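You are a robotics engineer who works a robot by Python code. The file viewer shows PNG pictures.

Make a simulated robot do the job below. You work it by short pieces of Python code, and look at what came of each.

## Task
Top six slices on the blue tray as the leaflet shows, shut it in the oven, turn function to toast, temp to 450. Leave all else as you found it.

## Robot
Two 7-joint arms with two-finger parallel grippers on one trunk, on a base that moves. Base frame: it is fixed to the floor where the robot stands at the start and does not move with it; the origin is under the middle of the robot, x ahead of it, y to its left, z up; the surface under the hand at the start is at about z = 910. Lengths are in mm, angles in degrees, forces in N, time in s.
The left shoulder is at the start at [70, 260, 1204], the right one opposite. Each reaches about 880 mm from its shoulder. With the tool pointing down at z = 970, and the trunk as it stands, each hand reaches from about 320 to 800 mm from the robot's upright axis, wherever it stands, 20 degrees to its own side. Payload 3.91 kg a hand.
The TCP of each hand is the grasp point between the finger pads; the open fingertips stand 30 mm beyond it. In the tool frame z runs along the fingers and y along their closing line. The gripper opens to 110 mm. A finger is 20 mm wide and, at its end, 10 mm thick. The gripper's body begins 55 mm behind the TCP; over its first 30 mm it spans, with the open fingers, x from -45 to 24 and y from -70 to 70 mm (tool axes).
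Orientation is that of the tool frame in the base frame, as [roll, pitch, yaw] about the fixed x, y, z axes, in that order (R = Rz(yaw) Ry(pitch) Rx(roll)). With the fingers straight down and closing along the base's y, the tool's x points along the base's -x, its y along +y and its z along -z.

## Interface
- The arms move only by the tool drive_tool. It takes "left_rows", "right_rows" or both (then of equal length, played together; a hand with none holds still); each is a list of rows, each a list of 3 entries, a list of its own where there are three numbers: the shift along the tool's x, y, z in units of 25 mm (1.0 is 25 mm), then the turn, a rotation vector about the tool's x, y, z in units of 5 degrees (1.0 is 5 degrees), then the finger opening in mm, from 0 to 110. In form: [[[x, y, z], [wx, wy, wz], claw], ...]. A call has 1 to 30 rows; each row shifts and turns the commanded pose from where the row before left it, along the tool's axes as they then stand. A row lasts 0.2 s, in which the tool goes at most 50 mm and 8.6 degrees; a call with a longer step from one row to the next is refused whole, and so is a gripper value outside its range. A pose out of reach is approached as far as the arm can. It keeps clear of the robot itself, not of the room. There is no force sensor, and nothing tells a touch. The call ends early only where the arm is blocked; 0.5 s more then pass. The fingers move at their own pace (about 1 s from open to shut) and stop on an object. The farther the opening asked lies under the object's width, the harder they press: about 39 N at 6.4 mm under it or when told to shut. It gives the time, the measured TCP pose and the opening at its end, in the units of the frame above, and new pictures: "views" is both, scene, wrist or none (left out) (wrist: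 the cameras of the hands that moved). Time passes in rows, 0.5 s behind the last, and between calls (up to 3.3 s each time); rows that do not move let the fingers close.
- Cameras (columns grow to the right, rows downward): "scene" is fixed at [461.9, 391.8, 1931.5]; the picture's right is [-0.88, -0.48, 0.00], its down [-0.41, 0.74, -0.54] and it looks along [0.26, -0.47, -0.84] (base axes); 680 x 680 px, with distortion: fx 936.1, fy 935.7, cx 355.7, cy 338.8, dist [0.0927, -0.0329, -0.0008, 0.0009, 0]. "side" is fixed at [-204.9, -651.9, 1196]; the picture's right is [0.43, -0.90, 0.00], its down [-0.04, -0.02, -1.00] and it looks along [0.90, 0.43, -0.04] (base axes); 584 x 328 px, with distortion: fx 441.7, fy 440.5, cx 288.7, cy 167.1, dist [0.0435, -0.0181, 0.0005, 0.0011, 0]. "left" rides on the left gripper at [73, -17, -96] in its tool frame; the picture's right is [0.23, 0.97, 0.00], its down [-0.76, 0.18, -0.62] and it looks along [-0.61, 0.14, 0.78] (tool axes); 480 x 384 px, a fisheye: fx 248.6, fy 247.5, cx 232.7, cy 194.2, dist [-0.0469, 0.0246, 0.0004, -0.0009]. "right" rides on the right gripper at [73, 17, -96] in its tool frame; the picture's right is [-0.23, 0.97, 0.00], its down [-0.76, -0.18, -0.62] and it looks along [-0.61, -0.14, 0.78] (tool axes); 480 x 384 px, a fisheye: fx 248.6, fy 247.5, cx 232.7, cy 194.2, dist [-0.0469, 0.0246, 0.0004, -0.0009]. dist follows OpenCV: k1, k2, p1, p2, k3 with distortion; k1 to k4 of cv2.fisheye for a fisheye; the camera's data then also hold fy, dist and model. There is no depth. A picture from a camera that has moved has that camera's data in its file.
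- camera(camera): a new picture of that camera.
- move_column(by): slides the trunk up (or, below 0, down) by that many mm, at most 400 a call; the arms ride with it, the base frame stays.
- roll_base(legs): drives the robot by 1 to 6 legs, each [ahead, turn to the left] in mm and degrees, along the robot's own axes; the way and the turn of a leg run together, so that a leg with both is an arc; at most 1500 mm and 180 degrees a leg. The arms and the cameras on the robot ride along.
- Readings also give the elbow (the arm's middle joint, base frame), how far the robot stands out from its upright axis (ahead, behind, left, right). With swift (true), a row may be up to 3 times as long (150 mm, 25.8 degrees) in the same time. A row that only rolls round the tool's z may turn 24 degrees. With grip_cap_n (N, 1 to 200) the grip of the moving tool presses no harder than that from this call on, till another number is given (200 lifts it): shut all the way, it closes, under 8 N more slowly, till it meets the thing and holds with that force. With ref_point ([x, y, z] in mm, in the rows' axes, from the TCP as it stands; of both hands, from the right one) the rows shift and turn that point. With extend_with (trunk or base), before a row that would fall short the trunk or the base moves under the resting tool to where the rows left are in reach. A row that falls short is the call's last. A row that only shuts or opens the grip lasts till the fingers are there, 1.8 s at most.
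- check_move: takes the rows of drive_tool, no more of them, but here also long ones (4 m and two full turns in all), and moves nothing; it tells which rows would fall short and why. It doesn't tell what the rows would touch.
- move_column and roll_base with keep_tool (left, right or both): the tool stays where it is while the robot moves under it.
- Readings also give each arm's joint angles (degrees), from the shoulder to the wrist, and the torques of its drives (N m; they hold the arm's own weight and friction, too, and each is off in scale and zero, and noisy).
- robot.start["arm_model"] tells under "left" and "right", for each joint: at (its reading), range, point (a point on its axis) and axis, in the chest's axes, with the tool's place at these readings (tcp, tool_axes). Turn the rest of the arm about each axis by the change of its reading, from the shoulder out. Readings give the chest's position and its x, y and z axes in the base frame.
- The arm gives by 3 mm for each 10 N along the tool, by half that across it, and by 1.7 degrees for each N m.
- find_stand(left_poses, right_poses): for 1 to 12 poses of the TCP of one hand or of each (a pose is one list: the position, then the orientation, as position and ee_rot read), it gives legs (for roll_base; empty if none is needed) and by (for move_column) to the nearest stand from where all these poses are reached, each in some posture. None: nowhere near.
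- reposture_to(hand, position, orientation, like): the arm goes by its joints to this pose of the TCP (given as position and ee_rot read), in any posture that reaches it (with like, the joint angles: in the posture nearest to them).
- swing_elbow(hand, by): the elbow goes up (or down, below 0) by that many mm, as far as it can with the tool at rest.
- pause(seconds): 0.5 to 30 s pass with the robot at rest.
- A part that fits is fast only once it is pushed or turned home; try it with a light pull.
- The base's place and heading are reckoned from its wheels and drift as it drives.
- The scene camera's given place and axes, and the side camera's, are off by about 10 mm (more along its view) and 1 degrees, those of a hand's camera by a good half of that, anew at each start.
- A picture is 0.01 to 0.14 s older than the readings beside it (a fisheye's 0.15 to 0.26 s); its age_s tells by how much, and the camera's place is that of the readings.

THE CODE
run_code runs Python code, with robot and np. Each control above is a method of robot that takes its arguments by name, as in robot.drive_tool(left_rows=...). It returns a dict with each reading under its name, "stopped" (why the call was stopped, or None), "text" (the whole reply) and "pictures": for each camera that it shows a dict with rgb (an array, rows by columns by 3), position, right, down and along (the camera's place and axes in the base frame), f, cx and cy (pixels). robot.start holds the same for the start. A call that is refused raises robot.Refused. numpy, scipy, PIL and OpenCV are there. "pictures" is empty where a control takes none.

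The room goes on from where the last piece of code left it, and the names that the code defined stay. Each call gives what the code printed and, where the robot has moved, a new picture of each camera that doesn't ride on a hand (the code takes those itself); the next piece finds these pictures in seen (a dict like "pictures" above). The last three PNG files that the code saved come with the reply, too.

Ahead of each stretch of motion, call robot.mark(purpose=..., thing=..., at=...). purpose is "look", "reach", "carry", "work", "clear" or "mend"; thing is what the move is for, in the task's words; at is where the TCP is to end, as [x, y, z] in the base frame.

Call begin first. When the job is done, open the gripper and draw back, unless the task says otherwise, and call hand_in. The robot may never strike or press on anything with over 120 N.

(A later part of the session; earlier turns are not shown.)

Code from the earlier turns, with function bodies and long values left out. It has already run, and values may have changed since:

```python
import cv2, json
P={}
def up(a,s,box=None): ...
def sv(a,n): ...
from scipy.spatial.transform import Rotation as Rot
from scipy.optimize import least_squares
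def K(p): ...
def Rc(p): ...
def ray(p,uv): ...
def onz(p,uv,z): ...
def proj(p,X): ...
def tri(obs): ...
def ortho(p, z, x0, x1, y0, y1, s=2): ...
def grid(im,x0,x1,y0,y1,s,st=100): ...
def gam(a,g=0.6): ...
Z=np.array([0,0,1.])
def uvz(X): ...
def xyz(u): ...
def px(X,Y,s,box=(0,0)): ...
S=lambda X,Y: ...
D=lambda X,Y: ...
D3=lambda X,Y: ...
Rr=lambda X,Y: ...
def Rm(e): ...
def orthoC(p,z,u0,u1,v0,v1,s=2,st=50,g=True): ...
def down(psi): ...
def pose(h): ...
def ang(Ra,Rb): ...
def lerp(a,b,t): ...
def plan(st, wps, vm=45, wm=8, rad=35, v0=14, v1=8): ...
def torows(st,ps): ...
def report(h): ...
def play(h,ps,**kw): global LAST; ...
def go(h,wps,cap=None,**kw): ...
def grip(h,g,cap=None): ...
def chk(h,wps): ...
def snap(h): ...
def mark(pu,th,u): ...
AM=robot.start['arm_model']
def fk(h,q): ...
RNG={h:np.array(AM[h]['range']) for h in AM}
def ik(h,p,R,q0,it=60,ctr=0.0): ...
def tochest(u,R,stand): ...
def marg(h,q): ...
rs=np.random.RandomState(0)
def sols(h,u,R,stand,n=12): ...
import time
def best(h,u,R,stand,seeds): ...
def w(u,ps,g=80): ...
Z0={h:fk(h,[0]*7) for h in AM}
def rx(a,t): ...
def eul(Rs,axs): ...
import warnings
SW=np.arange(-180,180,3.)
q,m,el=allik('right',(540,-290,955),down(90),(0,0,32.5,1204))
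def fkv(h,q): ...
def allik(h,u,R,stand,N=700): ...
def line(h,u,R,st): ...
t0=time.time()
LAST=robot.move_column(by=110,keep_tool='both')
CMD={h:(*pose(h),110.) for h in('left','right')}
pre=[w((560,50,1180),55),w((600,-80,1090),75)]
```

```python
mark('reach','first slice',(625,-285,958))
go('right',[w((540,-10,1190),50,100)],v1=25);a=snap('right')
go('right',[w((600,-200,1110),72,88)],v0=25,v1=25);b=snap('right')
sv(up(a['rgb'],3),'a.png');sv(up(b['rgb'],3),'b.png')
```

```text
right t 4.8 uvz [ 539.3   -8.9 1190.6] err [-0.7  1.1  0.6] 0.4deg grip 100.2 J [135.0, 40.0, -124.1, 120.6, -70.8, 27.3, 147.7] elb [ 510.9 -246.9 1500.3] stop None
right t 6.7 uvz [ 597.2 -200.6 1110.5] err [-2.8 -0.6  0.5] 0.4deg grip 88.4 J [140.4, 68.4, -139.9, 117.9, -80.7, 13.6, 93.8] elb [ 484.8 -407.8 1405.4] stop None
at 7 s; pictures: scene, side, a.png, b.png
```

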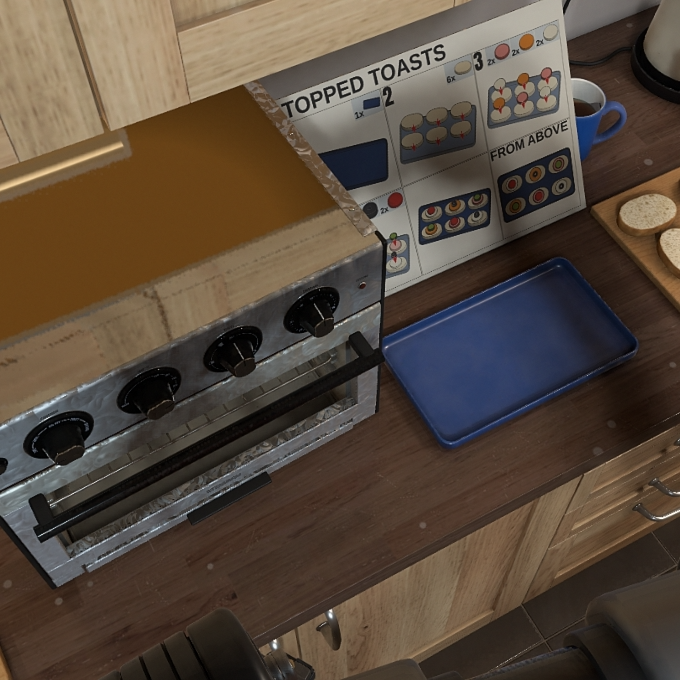

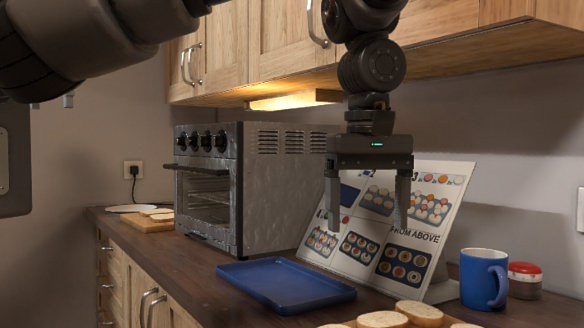

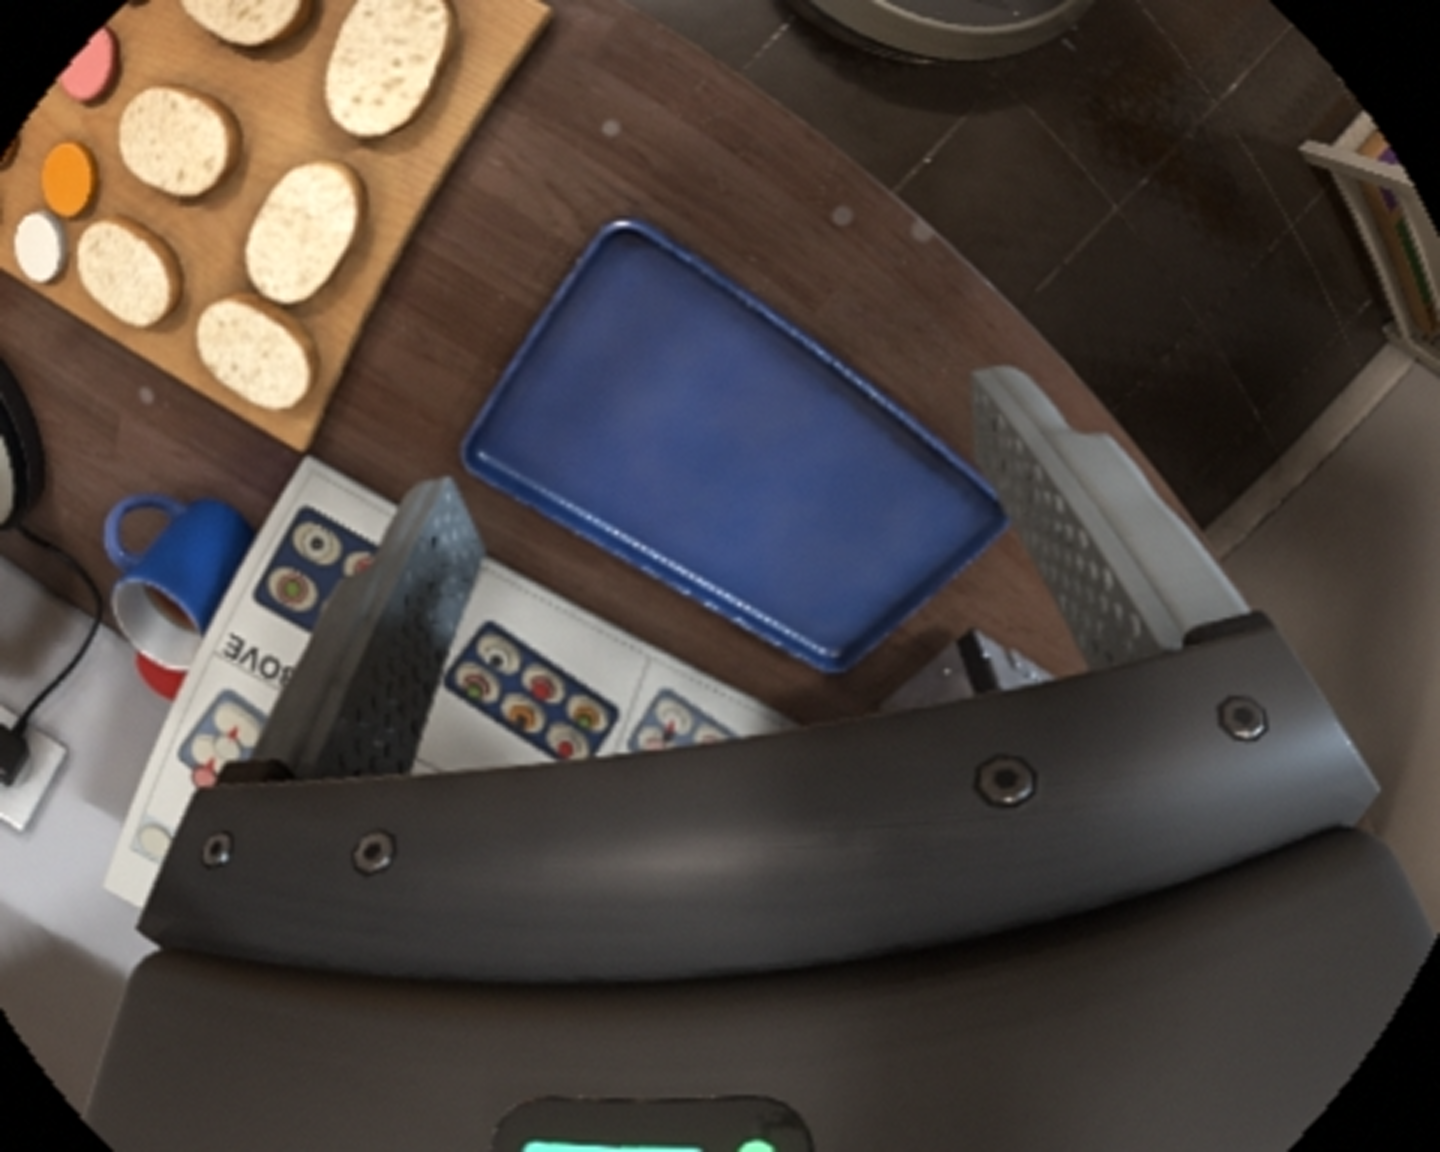

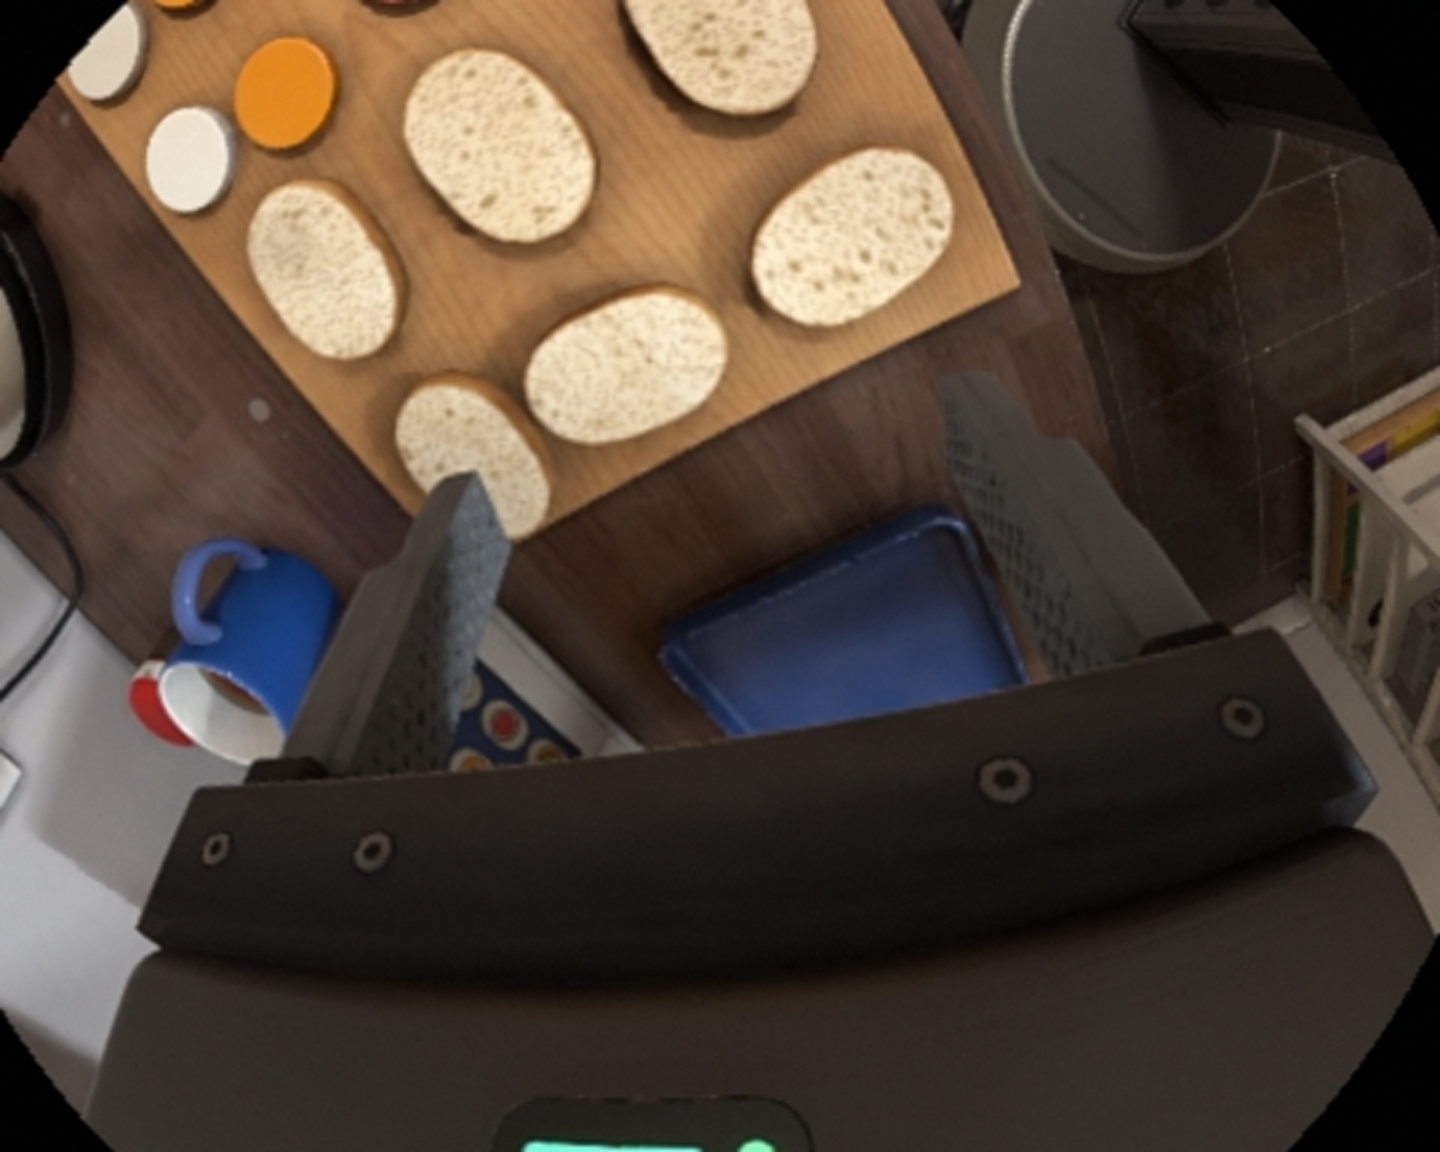

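```python
r=robot.camera(camera='right');print(r['text'])
b2=snap('right');print(b['position'],b2['position'],b['along']*1000,b2['along']*1000)
for p in (P['right'],a,b,b2): print(p['R'].T@(p['position']-p['tcp']),(p['R'].T@Rc(p)).ravel()*1000)
def blob(p,uv,kind,rad=60):
    # outline of a top face by colour similarity round a seed
    im=cv2.cvtColor(cv2.GaussianBlur(up(p['rgb'],3),(0,0),1.5),cv2.COLOR_RGB2LAB).astype(float)
    x,y=int(uv[0]*3+1),int(uv[1]*3+1);c=np.median(im[max(0,y-8):y+9,max(0,x-8):x+9].reshape(-1,3),0)
    if kind=='bread':
        rgb=cv2.GaussianBlur(up(p['rgb'],3),(0,0),1.5).astype(float);cb=np.median(rgb[max(0,y-20):y+21,max(0,x-20):x+21,2]);m=rgb[...,2]>cb*0.72
    else: m=np.linalg.norm((im-c)*[.5,1,1],axis=2)<kind
    m=cv2.morphologyEx(m.astype(np.uint8),cv2.MORPH_OPEN,np.ones((5,5),np.uint8))
    cs=[c for c in cv2.findContours(m,cv2.RETR_LIST,cv2.CHAIN_APPROX_NONE)[0] if cv2.pointPolygonTest(c,(x,y),False)>=0]
    cn=max(cs,key=cv2.contourArea)[:,0].astype(float)
    return (cn+.5)/3-.5
def shape(p,cn,z):
    X=uvz(onz(p,cn,z))[:,:2].astype(np.float32);M=cv2.moments(cv2.convexHull(X));c=np.array([M['m10'],M['m01']])/M['m00']
    cov=np.array([[M['mu20'],M['mu11']],[M['mu11'],M['mu02']]])/M['m00'];ev,E=np.linalg.eigh(cov);d=E[:,1]
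    pr=(X-c)@E
    return c,(np.degrees(np.arctan2(d[1],d[0]))+45)%180-45,np.ptp(pr,axis=0)[::-1]
SL=dict(A=(715,-186),B=(638,-186),C=(538,-188),D=(713,-292),E=(626,-286),F=(536,-286))
OBS={}
ims=[]
for i,p in enumerate((P['right'],a,b2)):
    im=up(p['rgb'],3)
    for n,u in list(SL.items())+[('w1',(729,-370)),('o1',(676,-357))]:
        if (i,n) in[(1,'C'),(1,'F'),(2,'F'),(2,'A')]: continue
        cn=blob(p,proj(p,xyz((*u,937))),'bread' if n in SL else 14);s=shape(p,cn,937);print(i,n,*s)
        OBS.setdefault(n,[]).append((p,proj(p,xyz((*s[0],937)))))
        cv2.polylines(im,[((cn+.5)*3).astype(np.int32)],True,(255,0,0),1)
    ims.append(im[:600,:1000])
sv(np.vstack(ims),'a.png')
```

```text
taken
[ 329.9 -522.  1204.7] [ 329.9 -522.  1204.7] [ 563.3  272.3 -780.1] [ 563.3  272.3 -780.1]
[ 72.6  17.9 -95. ] [-229.  -762.  -605.9  973.5 -178.1 -143.8    1.7 -622.6  782.5]
[ 72.5  16.  -93. ] [-224.5 -762.6 -606.7  974.5 -176.4 -138.8   -1.1 -622.3  782.8]
[ 71.1  16.5 -94.4] [-227.4 -761.2 -607.3  973.7 -178.5 -140.9   -1.2 -623.3  781.9]
[ 71.1  16.5 -94.4] [-227.4 -761.2 -607.3  973.7 -178.5 -140.9   -1.2 -623.3  781.9]
0 A [ 717.  -186.2] 86.67689920607424 [79.4 53. ]
0 B [ 638.3 -186.3] -7.321872249438513 [79.4 53.4]
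0 C [ 538.1 -189.4] 10.421479398768895 [78.9 53.8]
0 D [ 713.9 -292.7] 86.40151311449858 [77.9 53.5]
0 E [ 626.5 -286.7] 94.87418766085096 [77.9 53.4]
0 F [ 536.4 -286.3] 87.0461025884085 [79.3 53.3]
0 w1 [ 729.4 -370.5] -29.237403019944566 [40.7 40.3]
0 o1 [ 676.5 -357.6] 102.16225117814915 [41.4 39.4]
1 A [ 718.  -186.2] 86.42567010300237 [80.  53.4]
1 B [ 639.3 -186.3] -7.23163461651032 [80.5 53.5]
1 D [ 714.8 -293. ] 85.68013694952572 [79.6 53.8]
1 E [ 627.3 -286.8] 94.36182264088714 [79.6 54. ]
1 w1 [ 729.9 -370.6] 15.727337185629239 [43.  41.9]
1 o1 [ 677.7 -357.8] 106.84928605977791 [42.6 41.8]
2 B [ 641.1 -185.5] -7.4806090328032155 [81.1 53.9]
2 C [ 539.9 -188.2] 10.489399286604254 [80.8 54.7]
2 D [ 717.5 -293. ] 85.51434027571588 [80.9 55.1]
2 E [ 629.1 -286.5] 94.28836121345341 [80.7 54.7]
2 w1 [ 733.5 -375.2] 14.0101933968038 [44.  43.6]
2 o1 [ 681.3 -362. ] 101.75477474996131 [43.6 43. ]
at 7 s; pictures: a.png
```

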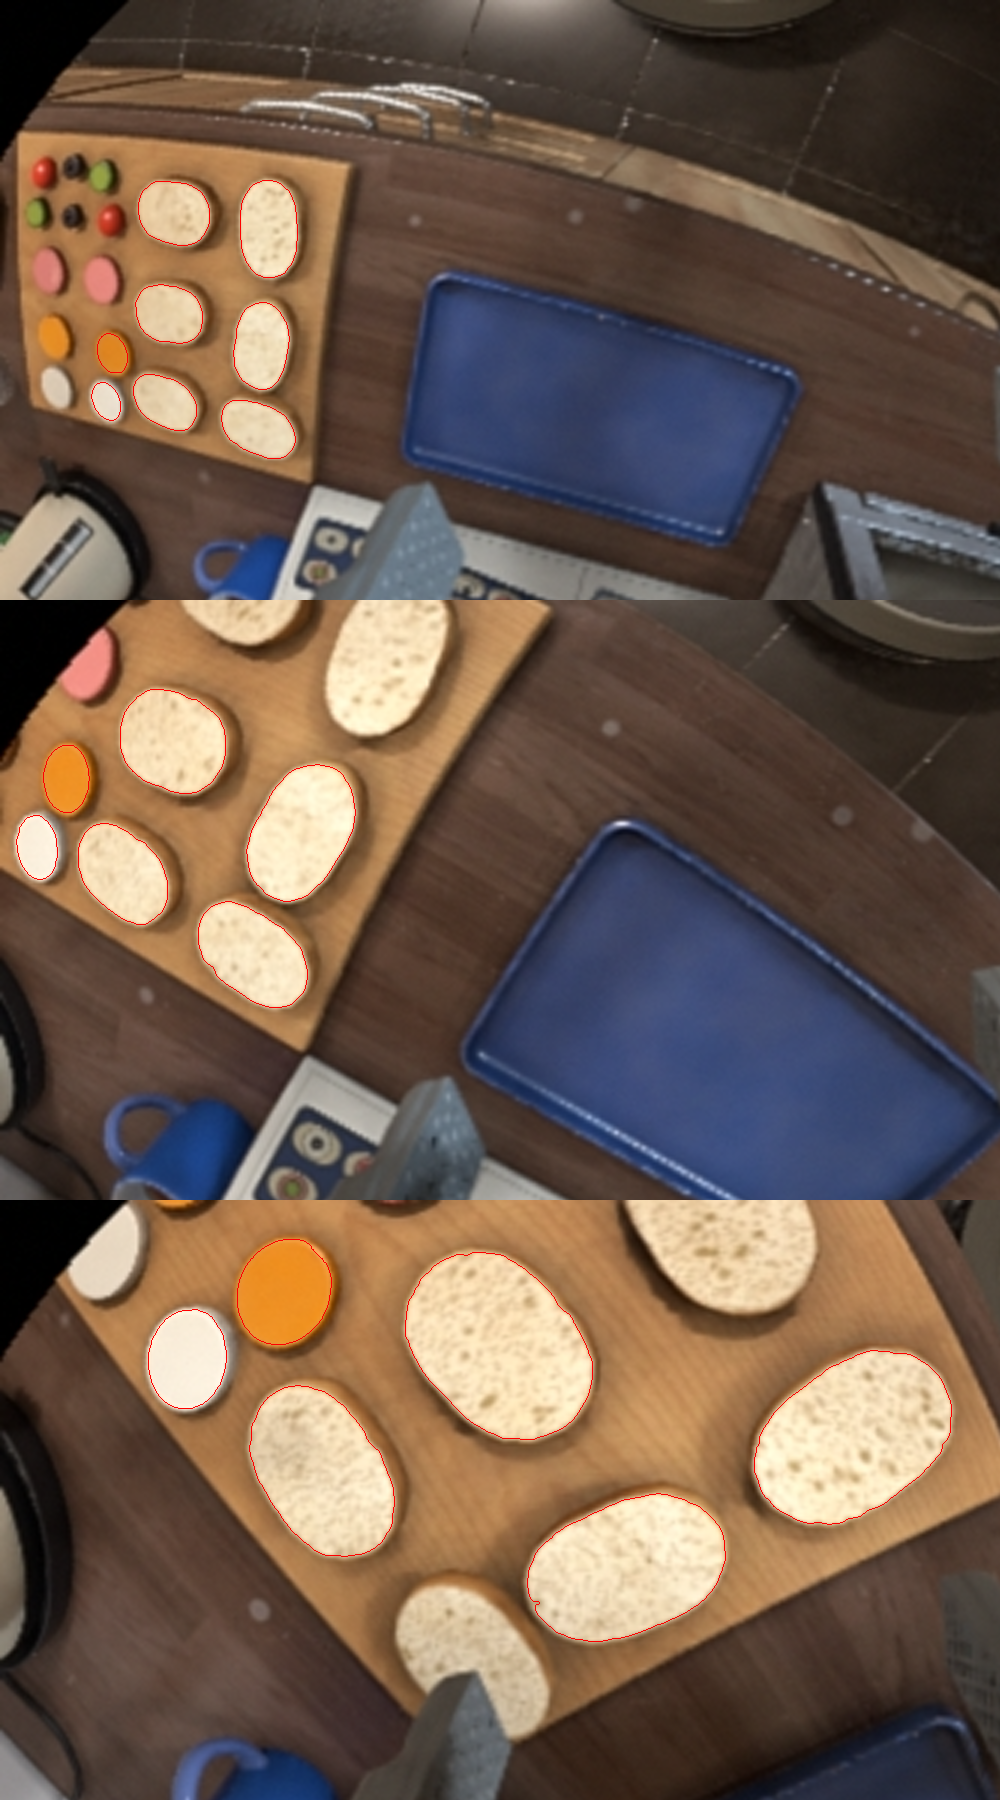

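```python
p0=P['right']
def o3(p,X,Y): return (p,np.array(px(X,Y,3)))
OBS['s1']=[(p0,px(830,261,6,(0,30))),o3(a,611,128)]
OBS['s2']=[(p0,px(1152,252,6,(0,30))),o3(a,842,215)]
OBS['s3']=[(p0,px(1267,228,6,(0,30))),o3(a,921,231)]
OBS['s4']=[(p0,px(408,773,6,(0,30))),o3(a,147,395),o3(b2,259,410)]
OBS['bc']=[(p0,px(700,150,6,(0,30))),o3(a,547,11),o3(b2,1019,287)]
FING={'right':[(110.1,[px(572,643,4),px(618,738,4),px(1328,492,4),px(1330,603,4)]),(100.2,[px(447,477,3),px(486,553,3),px(974,372,3),px(976,453,3)]),(88.4,[px(474,473,3),px(511,547,3),px(943,376,3),px(946,462,3)])]}
def nomcam(h):
    s=1 if h=='right' else -1
    Rn=np.array([[-.227*s,-.762,-.6065],[.974,-.1776*s,-.1413*s],[0,-.6228,.7824]]);u_,_,vt=np.linalg.svd(Rn)
    return np.array([73,17*s,-96.]),u_@vt
def corr(p,he,d=np.zeros(6)):
    q=dict(p);R0=Rc(p);R=R0@Rot.from_rotvec(np.radians(he[3:6]+d[3:])).as_matrix()
    q['position']=np.array(p['position'])+R0@(he[:3]+d[:3]);q['right'],q['down'],q['along']=R.T;return q
def toolcam(h,he):
    t,R=nomcam(h);q=dict(P[h]);q['position']=t;q['right'],q['down'],q['along']=R.T;return corr(q,he)
def bundle(h,OBS,groups={},fw=1.0):
    names=list(OBS);vs=[]
    for n in names:
        for p,_ in OBS[n]:
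            if not any(p is v for v in vs): vs.append(p)
    X0=np.array([tri(OBS[n])[0] for n in names]);nv=len(vs)
    def f(x):
        he=x[:6];d=x[7:7+6*nv].reshape(-1,6);X=x[7+6*nv:].reshape(-1,3);r=[he[:3]/6,he[3:]/.7,[(x[6]-10)/1],(d/[.8,.8,.8,.12,.12,.12]).ravel()]
        cs=[corr(v,he,dd) for v,dd in zip(vs,d)]
        for n,Xi in zip(names,X):
            for p,uv in OBS[n]: r.append((proj(cs[[p is v for v in vs].index(True)],Xi)-uv)/.4)
        for g in groups.values():
            z=np.array([X[names.index(n),2] for n in g]);r.append((z-z.mean())/.4)
        tc=toolcam(h,he)
        for g,uv in FING[h]:
            r.append(((proj(tc,[[x[6],-g/2,30],[-x[6],-g/2,30],[x[6],g/2,30],[-x[6],g/2,30]])-np.array(uv))/1.2*fw).ravel())
        return np.concatenate(r)
    s=least_squares(f,np.r_[np.zeros(6),10,np.zeros(6*nv),X0.ravel()]);x=s.x
    sd=np.sqrt(np.diag(np.linalg.inv(s.jac.T@s.jac)))
    print('cost',s.cost,len(s.fun),'he',np.round(x[:7],2).tolist(),'sd',np.round(sd[:7],2).tolist());print('cam in tool',toolcam(h,x[:6])['position'],'fing res',s.fun[-8*len(FING[h]):]*1.2)
    X={n:uvz(v) for n,v in zip(names,x[7+6*nv:].reshape(-1,3))}
    for n,e in zip(names,sd[7+6*nv:].reshape(-1,3)): print(n,X[n],e)
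    return x[:6],X
HE={}
HE['right'],XS=bundle('right',{k:v for k,v in OBS.items() if len(v)>1},dict(s=['s1','s2','s3','s4'],b=list('ABCDE')))
```

```text
cost 8.270618891066606 120 he [-2.44, 2.15, 9.14, -0.26, 0.03, -0.03, 9.15] sd [0.58, 0.83, 0.61, 0.33, 0.2, 0.2, 0.23]
cam in tool [ 66.4  12.9 -90.2] fing res [-0.3  0.3 -0.1  0.6  0.2 -0.3  0.5  0.4  0.8  0.1 -0.7 -0.8 -0.8 -0.1
 -0.1  1.3  0.7 -0.8 -0.5 -0.6 -0.6 -0.   0.4 -0.1]
A [ 723.8 -181.2  937. ] [1.6 1.5 1.8]
B [ 645.8 -181.2  937. ] [1.4 1.1 1.8]
C [ 546.6 -184.1  937. ] [1.3 1.2 1.8]
D [ 720.5 -286.4  937. ] [1.5 1.6 1.8]
E [ 634.  -280.1  937. ] [1.3 1.4 1.8]
w1 [ 741.  -369.9  929.4] [1.7 3.1 3.5]
o1 [ 688.2 -356.5  929.8] [1.5 2.4 3.3]
s1 [526.9 -73.7 907.5] [1.6 1.1 2.1]
s2 [495.   43.1 907.5] [1.9 1.1 2.1]
s3 [474.3  79.5 907.5] [2.  1.2 2.1]
s4 [ 814.3 -261.9  907.5] [1.9 2.  2.1]
bc [ 492.1 -131.5  920.1] [1.5 1.2 1.7]
at 7 s; pictures: none, as the robot has not moved
```

```python
def cc(p): return corr(p,HE[p['hand']])
sv(np.vstack([gam(orthoC(cc(p),926,530,750,-70,260,4,st=20),.7) for p in (p0,a)]),'a.png')
sv(gam(orthoC(cc(b2),926,530,750,-70,60,4,st=20),.7),'b.png')
for n,u in SL.items():
    for p in (b2,a,p0):
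        if (p is b2 and n in'AF') or (p is a and n in 'CF'): continue
        cn=blob(p,proj(p,xyz((*u,937))),'bread');print(n,*shape(cc(p),cn,937));break
```

```text
A [ 723.1 -180.6] 86.29673000125754 [78.7 52.7]
B [ 646.  -180.9] -7.3166138355847465 [79.6 52.9]
C [ 546.8 -183.6] 10.625932111310107 [79.1 53.6]
D [ 720.8 -286.2] 85.29322204825712 [79.2 54. ]
E [ 634.2 -279.8] 94.24193432822946 [79.  53.5]
F [ 544.8 -281. ] 87.17340496684062 [78.3 52.8]
at 7 s; pictures: a.png, b.png
```

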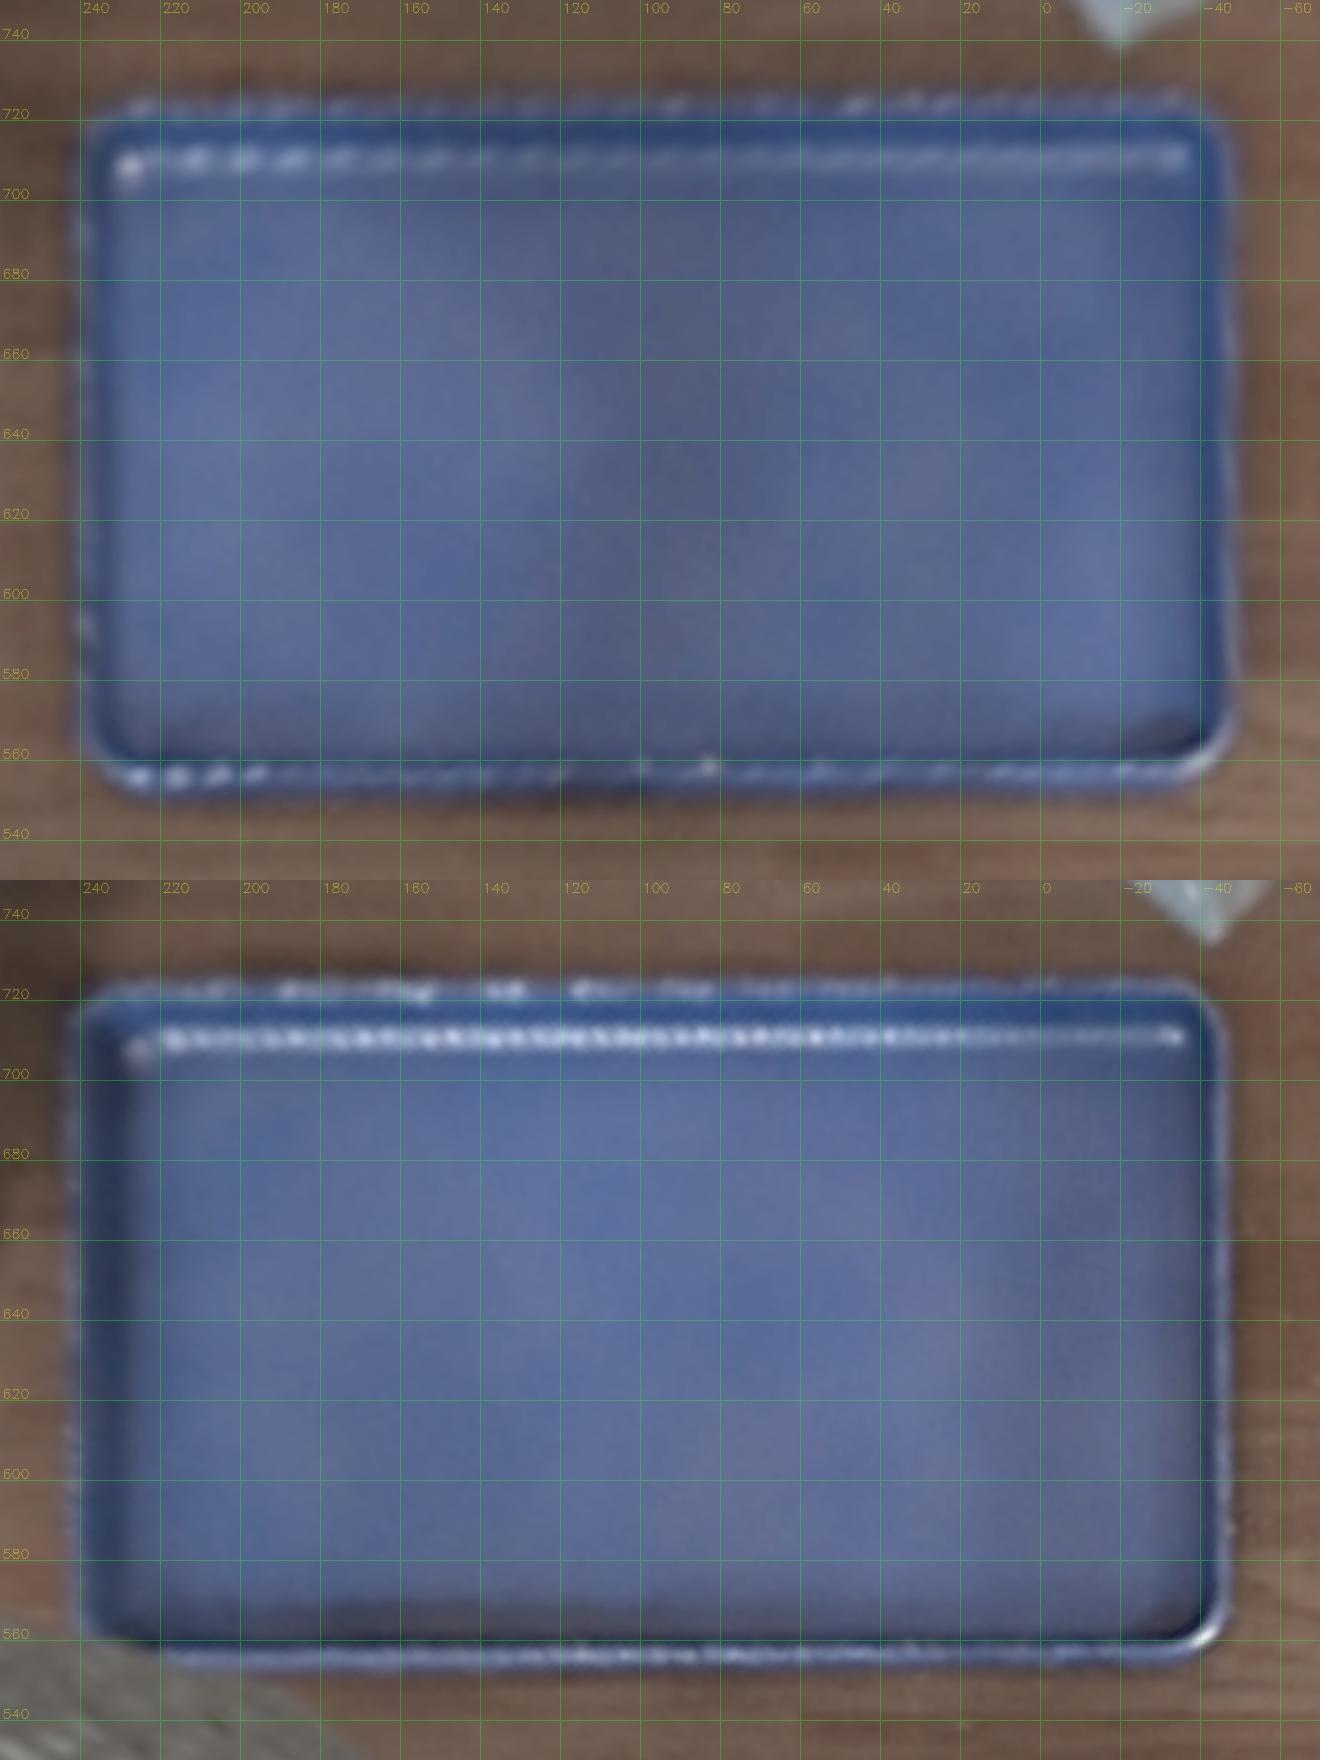

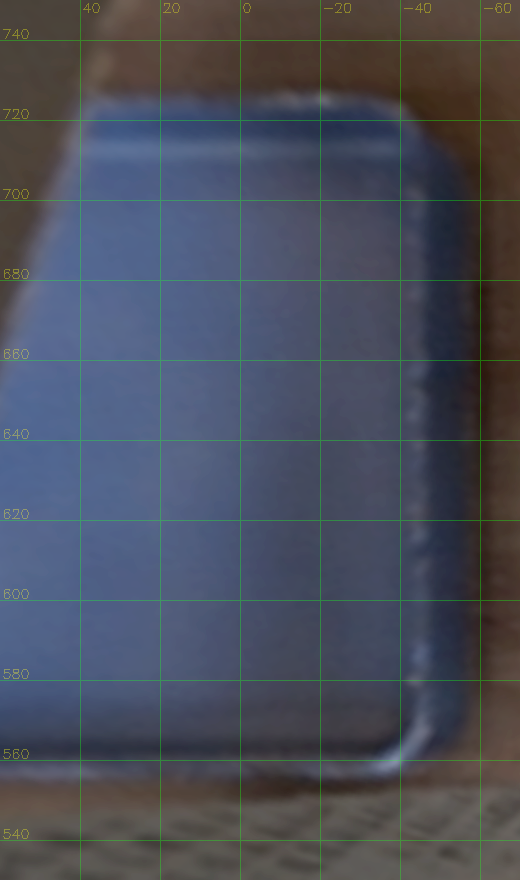

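```python
SLP=dict(A=(723.5,-181,86.3),B=(646,-181,172.7),C=(546.7,-183.8,190.6),D=(720.7,-286.3,85.3),E=(634.1,-280,94.2),F=(544.8,-281,87.2))
SLOT=dict(BL=(678,189),BM=(678.3,98),BR=(678.6,7),FL=(602,189),FM=(602.3,98),FR=(602.6,7))
def camtcp(p):
    t,Rn=nomcam(p['hand']);R=Rc(p)@Rn.T;u_,_,vt=np.linalg.svd(R);R=u_@vt
    return np.array(p['position'])-R@t,R
def look(h,sync=True):
    p=snap(h);t,R=camtcp(p);e=uvz(t-CMD[h][0]);er=np.degrees(Rot.from_matrix(R@CMD[h][1].T).as_rotvec())
    print('  cam-tcp err',e,'rot',np.round(uvz(er),2).tolist())
    if sync: CMD[h]=((t+p['tcp'])/2,R if np.linalg.norm(er)>.7 else CMD[h][1],CMD[h][2])
    return p
def mslice(p,u,z=937):
    q=cc(p);cn=blob(p,proj(q,xyz((u[0],u[1],z))),'bread');s=shape(q,cn,z);print('  slice',*s);return s
mark('reach','first slice',(634,-280,954))
look('right')
go('right',[w((634,-280,1015),94.2,74)],v0=20)
c=look('right');mslice(c,SLP['E']);sv(up(c['rgb'],3),'a.png')
```

```text
cam-tcp err [-1.7  1.1 -1. ] rot [0.08, -0.28, -0.33]
right t 8.8 uvz [ 635.9 -281.  1017.2] err [ 1.9 -1.   2.2] 0.3deg grip 73.9 J [121.7, 78.9, -132.9, 102.8, -77.5, 2.8, 50.3] elb [ 475.4 -440.8 1333.7] stop None
  cam-tcp err [3.7 0.5 1.2] rot [-0.19, -0.21, -0.12]
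  slice [ 635.1 -281.9] 93.63830377775321 [78.7 53.6]
at 9 s; pictures: scene, side, a.png
```

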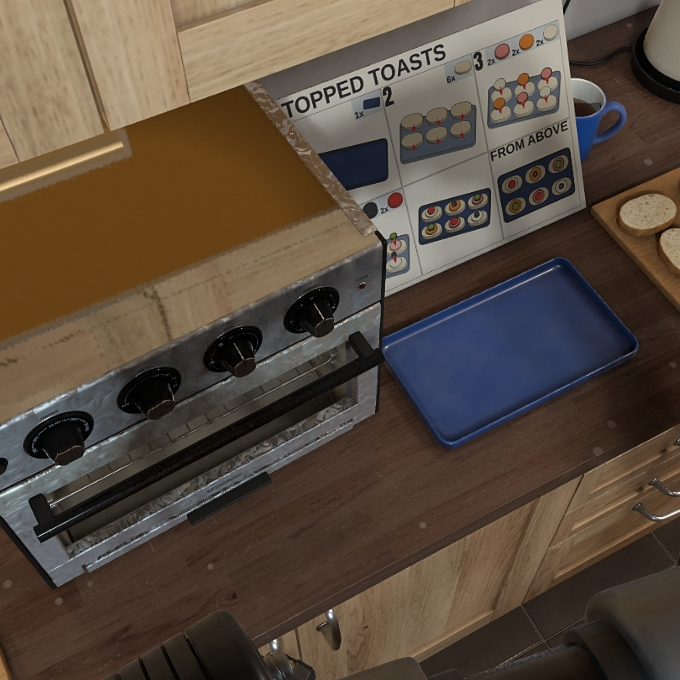

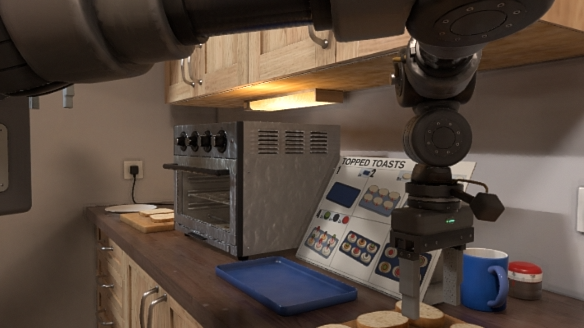

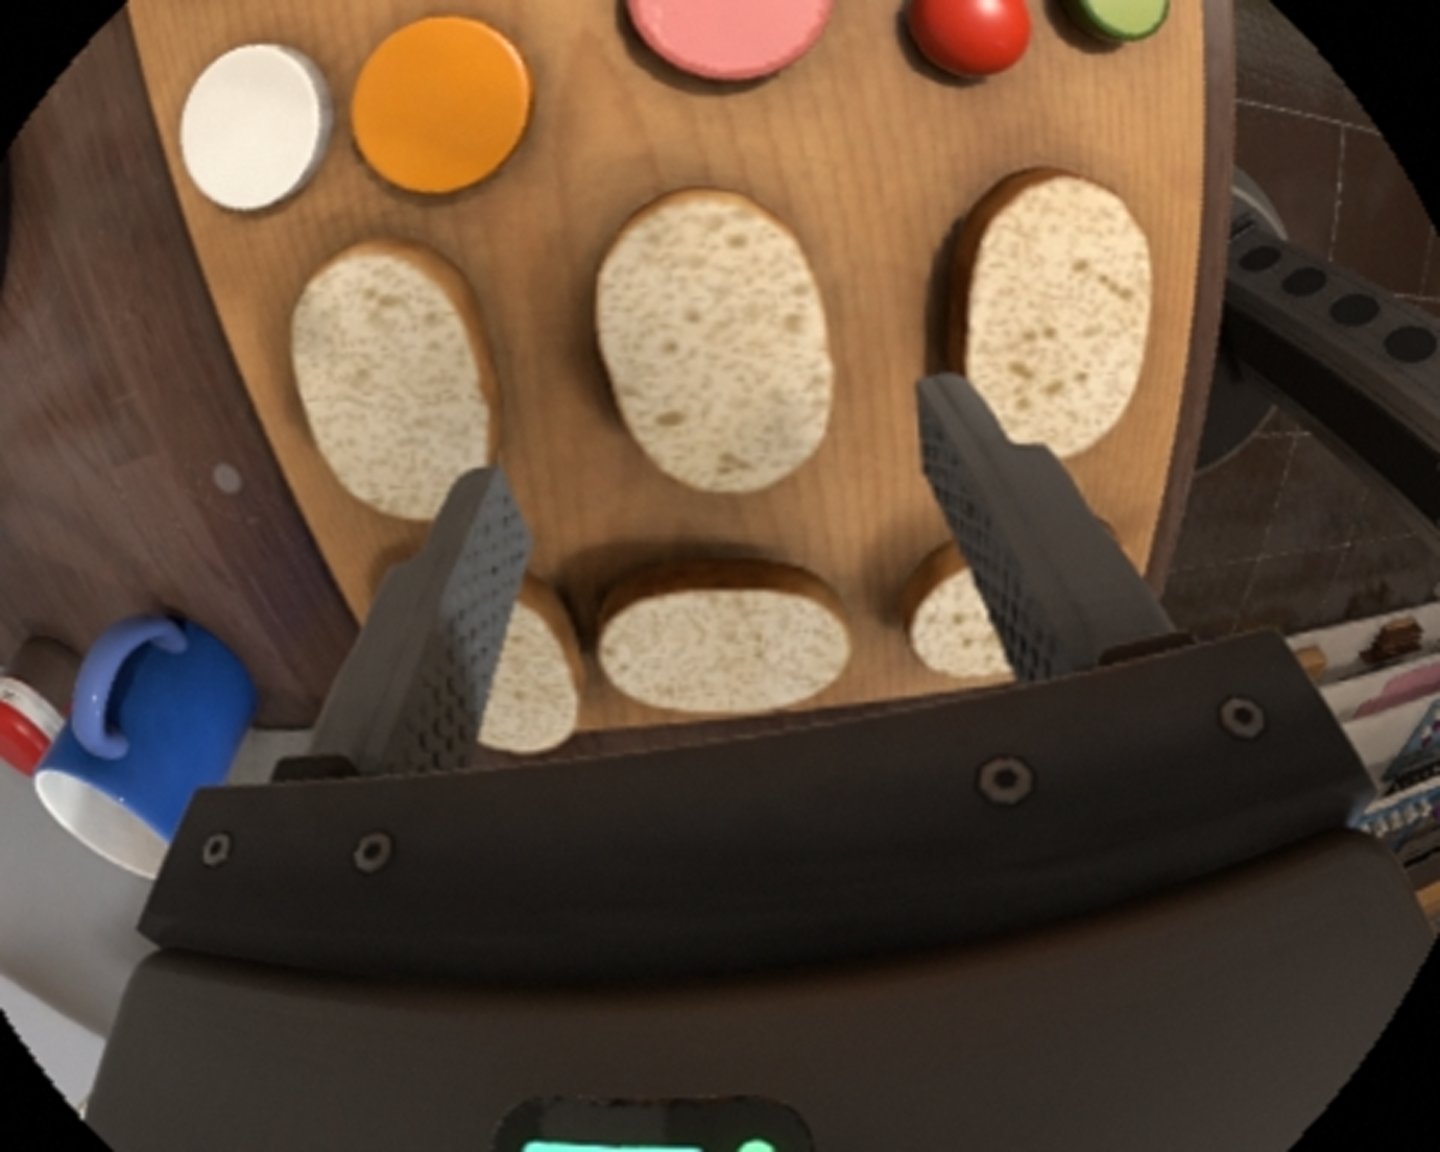

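```python
CMD['right']=(CMD['right'][0]-xyz((1.3,-.3,.8)),)+CMD['right'][1:]
ERR=[]
def look(h):
    p=snap(h);t,R=camtcp(p);e=uvz(t-CMD[h][0]);er=np.degrees(Rot.from_matrix(R@CMD[h][1].T).as_rotvec())
    ERR.append((h,e,uvz(p['tcp']-CMD[h][0]),uvz(er)));p['cmd']=CMD[h]
    print('  cam-tcp err',e,'rot',np.round(uvz(er),2).tolist());return p
chk('right',[w((634.5,-281,954),94),w((634.5,-281,1000),94),w((678,189,1000),90),w((678,189,946),90)])
go('right',[w((634.5,-281,954),94,72)])
grip('right',0,cap=10)
d=look('right');sv(up(d['rgb'],2),'a.png')
```

```text
every row is in reach
right t 10.0 uvz [ 633.9 -282.6  953.9] err [-0.6 -1.6 -0.1] 0.4deg grip 71.6 J [104.8, 78.8, -125.8, 100.1, -68.4, -1.0, 49.1] elb [ 480.7 -439.9 1306.2] stop None
right t 11.8 uvz [ 634.3 -282.7  953.7] err [-0.2 -1.7 -0.3] 0.3deg grip 54.6 J [104.8, 78.6, -125.9, 99.8, -68.4, -0.7, 49.0] elb [ 481.2 -434.6 1307.2] stop None
  cam-tcp err [-0.3  0.2 -0.9] rot [0.01, -0.03, -0.36]
at 12 s; pictures: scene, side, a.png
```

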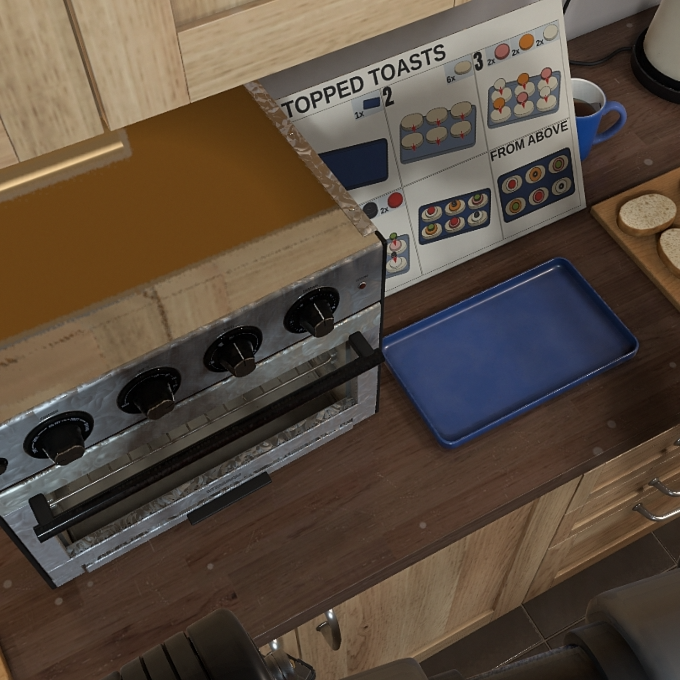

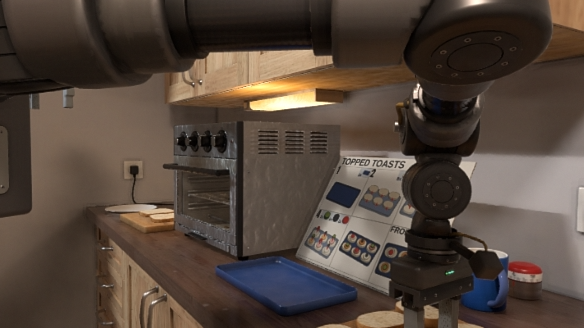

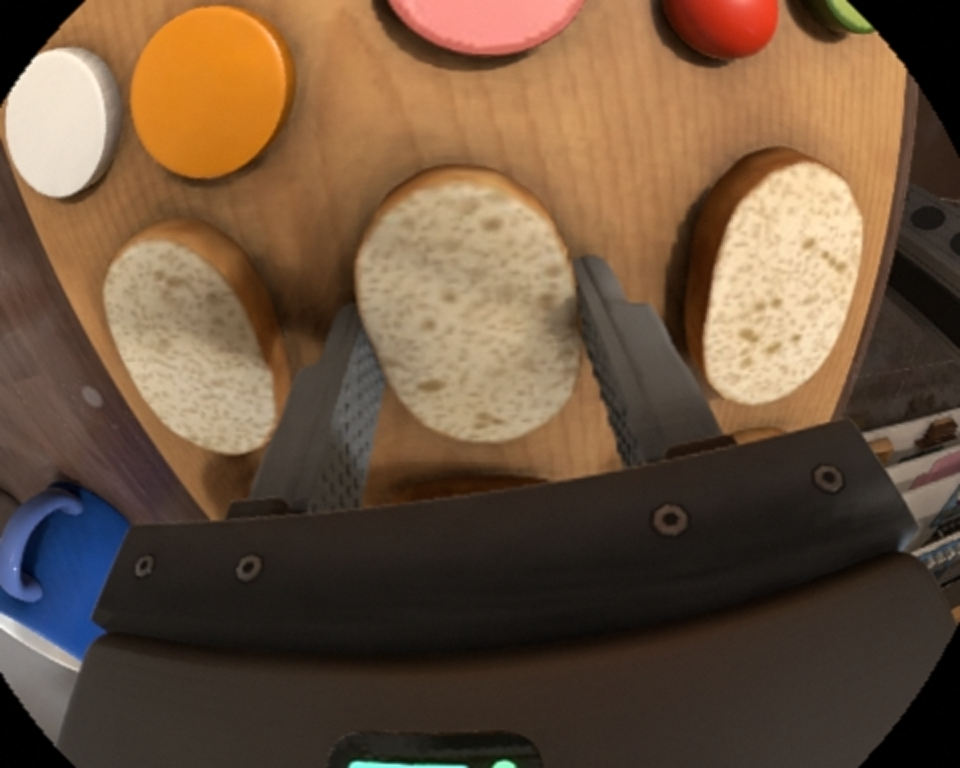

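```python
def inhand(p,zt,kind='bread'):
    tc=toolcam(p['hand'],HE[p['hand']]);cn=blob(p,proj(tc,[0,0,zt]),kind)
    X=onz(tc,cn,zt)[:,:2].astype(np.float32);M=cv2.moments(cv2.convexHull(X));c=np.array([M['m10'],M['m01']])/M['m00']
    cov=np.array([[M['mu20'],M['mu11']],[M['mu11'],M['mu02']]])/M['m00'];ev,E=np.linalg.eigh(cov);d=E[:,1]
    a_=(np.degrees(np.arctan2(d[1],d[0]))+90)%180-90
    print('  in hand',c,round(a_,1),np.ptp((X-c)@E,axis=0)[::-1]);return c,a_
inhand(d,17)
mark('carry','slice',(678,189,946))
go('right',[w((634.5,-281,1005),94,0),w((670,120,1005),90,0),w((678,189,975),90,0)],rad=45)
e=look('right');inhand(e,17);sv(gam(up(e['rgb'],2),.8),'a.png')
sv(gam(orthoC(cc(e),925,530,750,90,300,4,st=20),.7),'b.png')
```

```text
in hand [ 0.6 -0.1] 1.0 [79.3 52.6]
right t 15.2 uvz [677.5 188.5 975.2] err [-0.5 -0.5  0.2] 0.2deg grip 54.6 J [91.6, 6.6, -119.3, 42.8, -70.6, 22.1, 71.8] elb [ 530.3    8.1 1297.7] stop None
  cam-tcp err [ 0.5 -0.1 -1.5] rot [-0.05, 0.09, 0.19]
  in hand [31.  20.2] -4.1 [139.9 114.8]
at 15 s; pictures: scene, side, a.png, b.png
```

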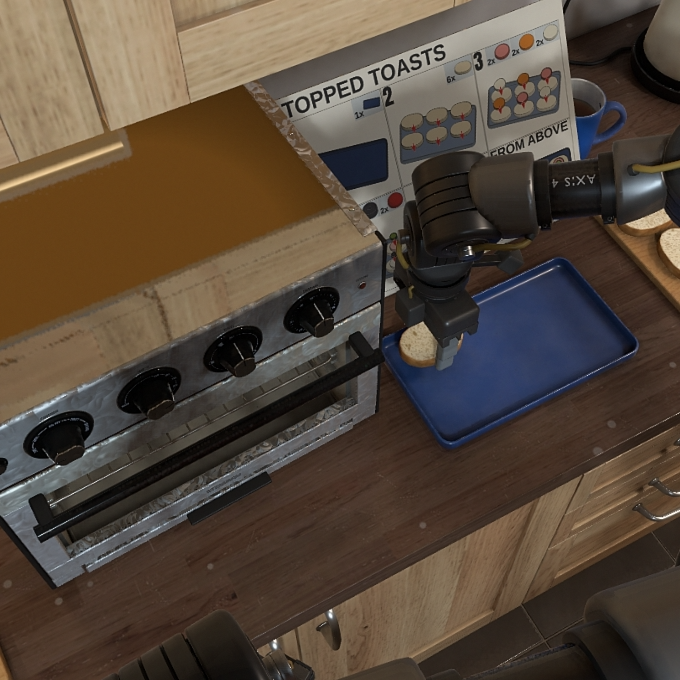

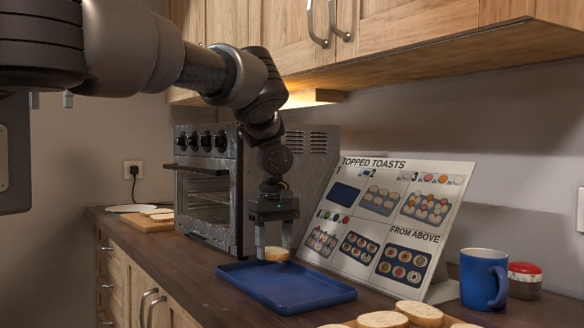

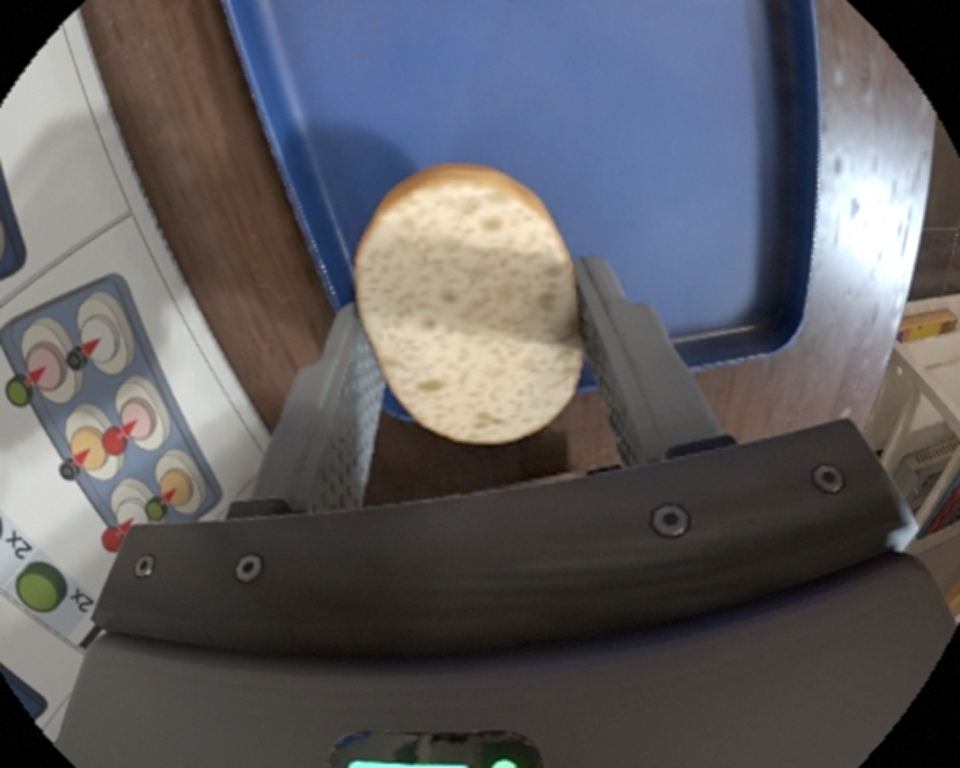

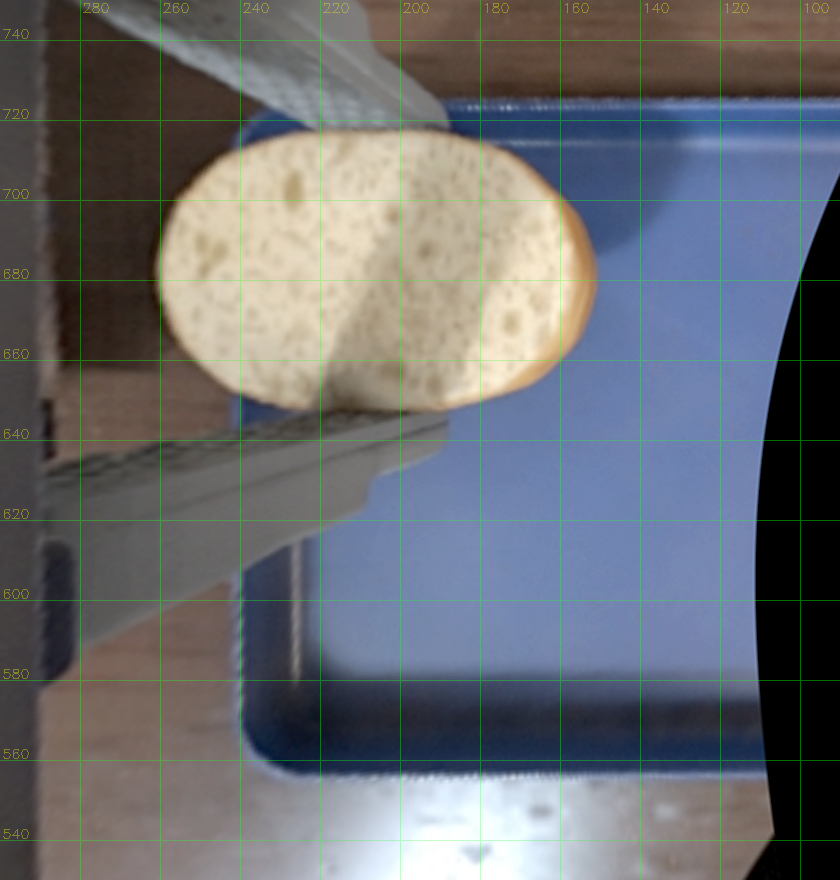

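```python
go('right',[w((677.7,188.5,945.5),90,0)],v1=5)
mark('clear','slice',(678,188.5,1000))
grip('right',63)
mark('reach','second slice',(646,-181,954))
nx=[w((677.7,188.5,1005),90,63),w((650,-120,1025),160,74),w((646,-181,1005),172.7,74)]
chk('right',nx+[w((646,-181,954),172.7,74),w((646,-181,1005),172.7,74),w((678,98,1005),90,74)])
go('right',nx,rad=45)
c=look('right');mslice(c,SLP['B']);sv(up(c['rgb'],2),'a.png')
```

```text
right t 16.3 uvz [678.1 189.5 943.6] err [ 0.4  1.  -1.9] 0.2deg grip 54.5 J [88.4, 5.2, -120.5, 39.1, -68.4, 22.2, 70.8] elb [ 522.    15.2 1275.4] stop None
right t 16.9 uvz [677.7 188.7 945.8] err [0.  0.2 0.3] 0.4deg grip 63.5 J [88.4, 5.2, -120.3, 39.0, -68.6, 22.1, 71.2] elb [ 522.    15.2 1275.4] stop None
every row is in reach
right t 20.2 uvz [ 646.3 -182.3 1003.4] err [ 0.3 -1.3 -1.6] 0.2deg grip 73.5 J [113.6, 65.0, -130.8, 103.7, -68.9, 5.1, -14.1] elb [ 520.3 -367.4 1350.2] stop None
  cam-tcp err [-1.2  0.4 -2.6] rot [0.21, 0.03, -0.0]
  slice [ 642.7 -181.7] -6.678716332474153 [77.2 52.8]
at 20 s; pictures: scene, side, a.png
```

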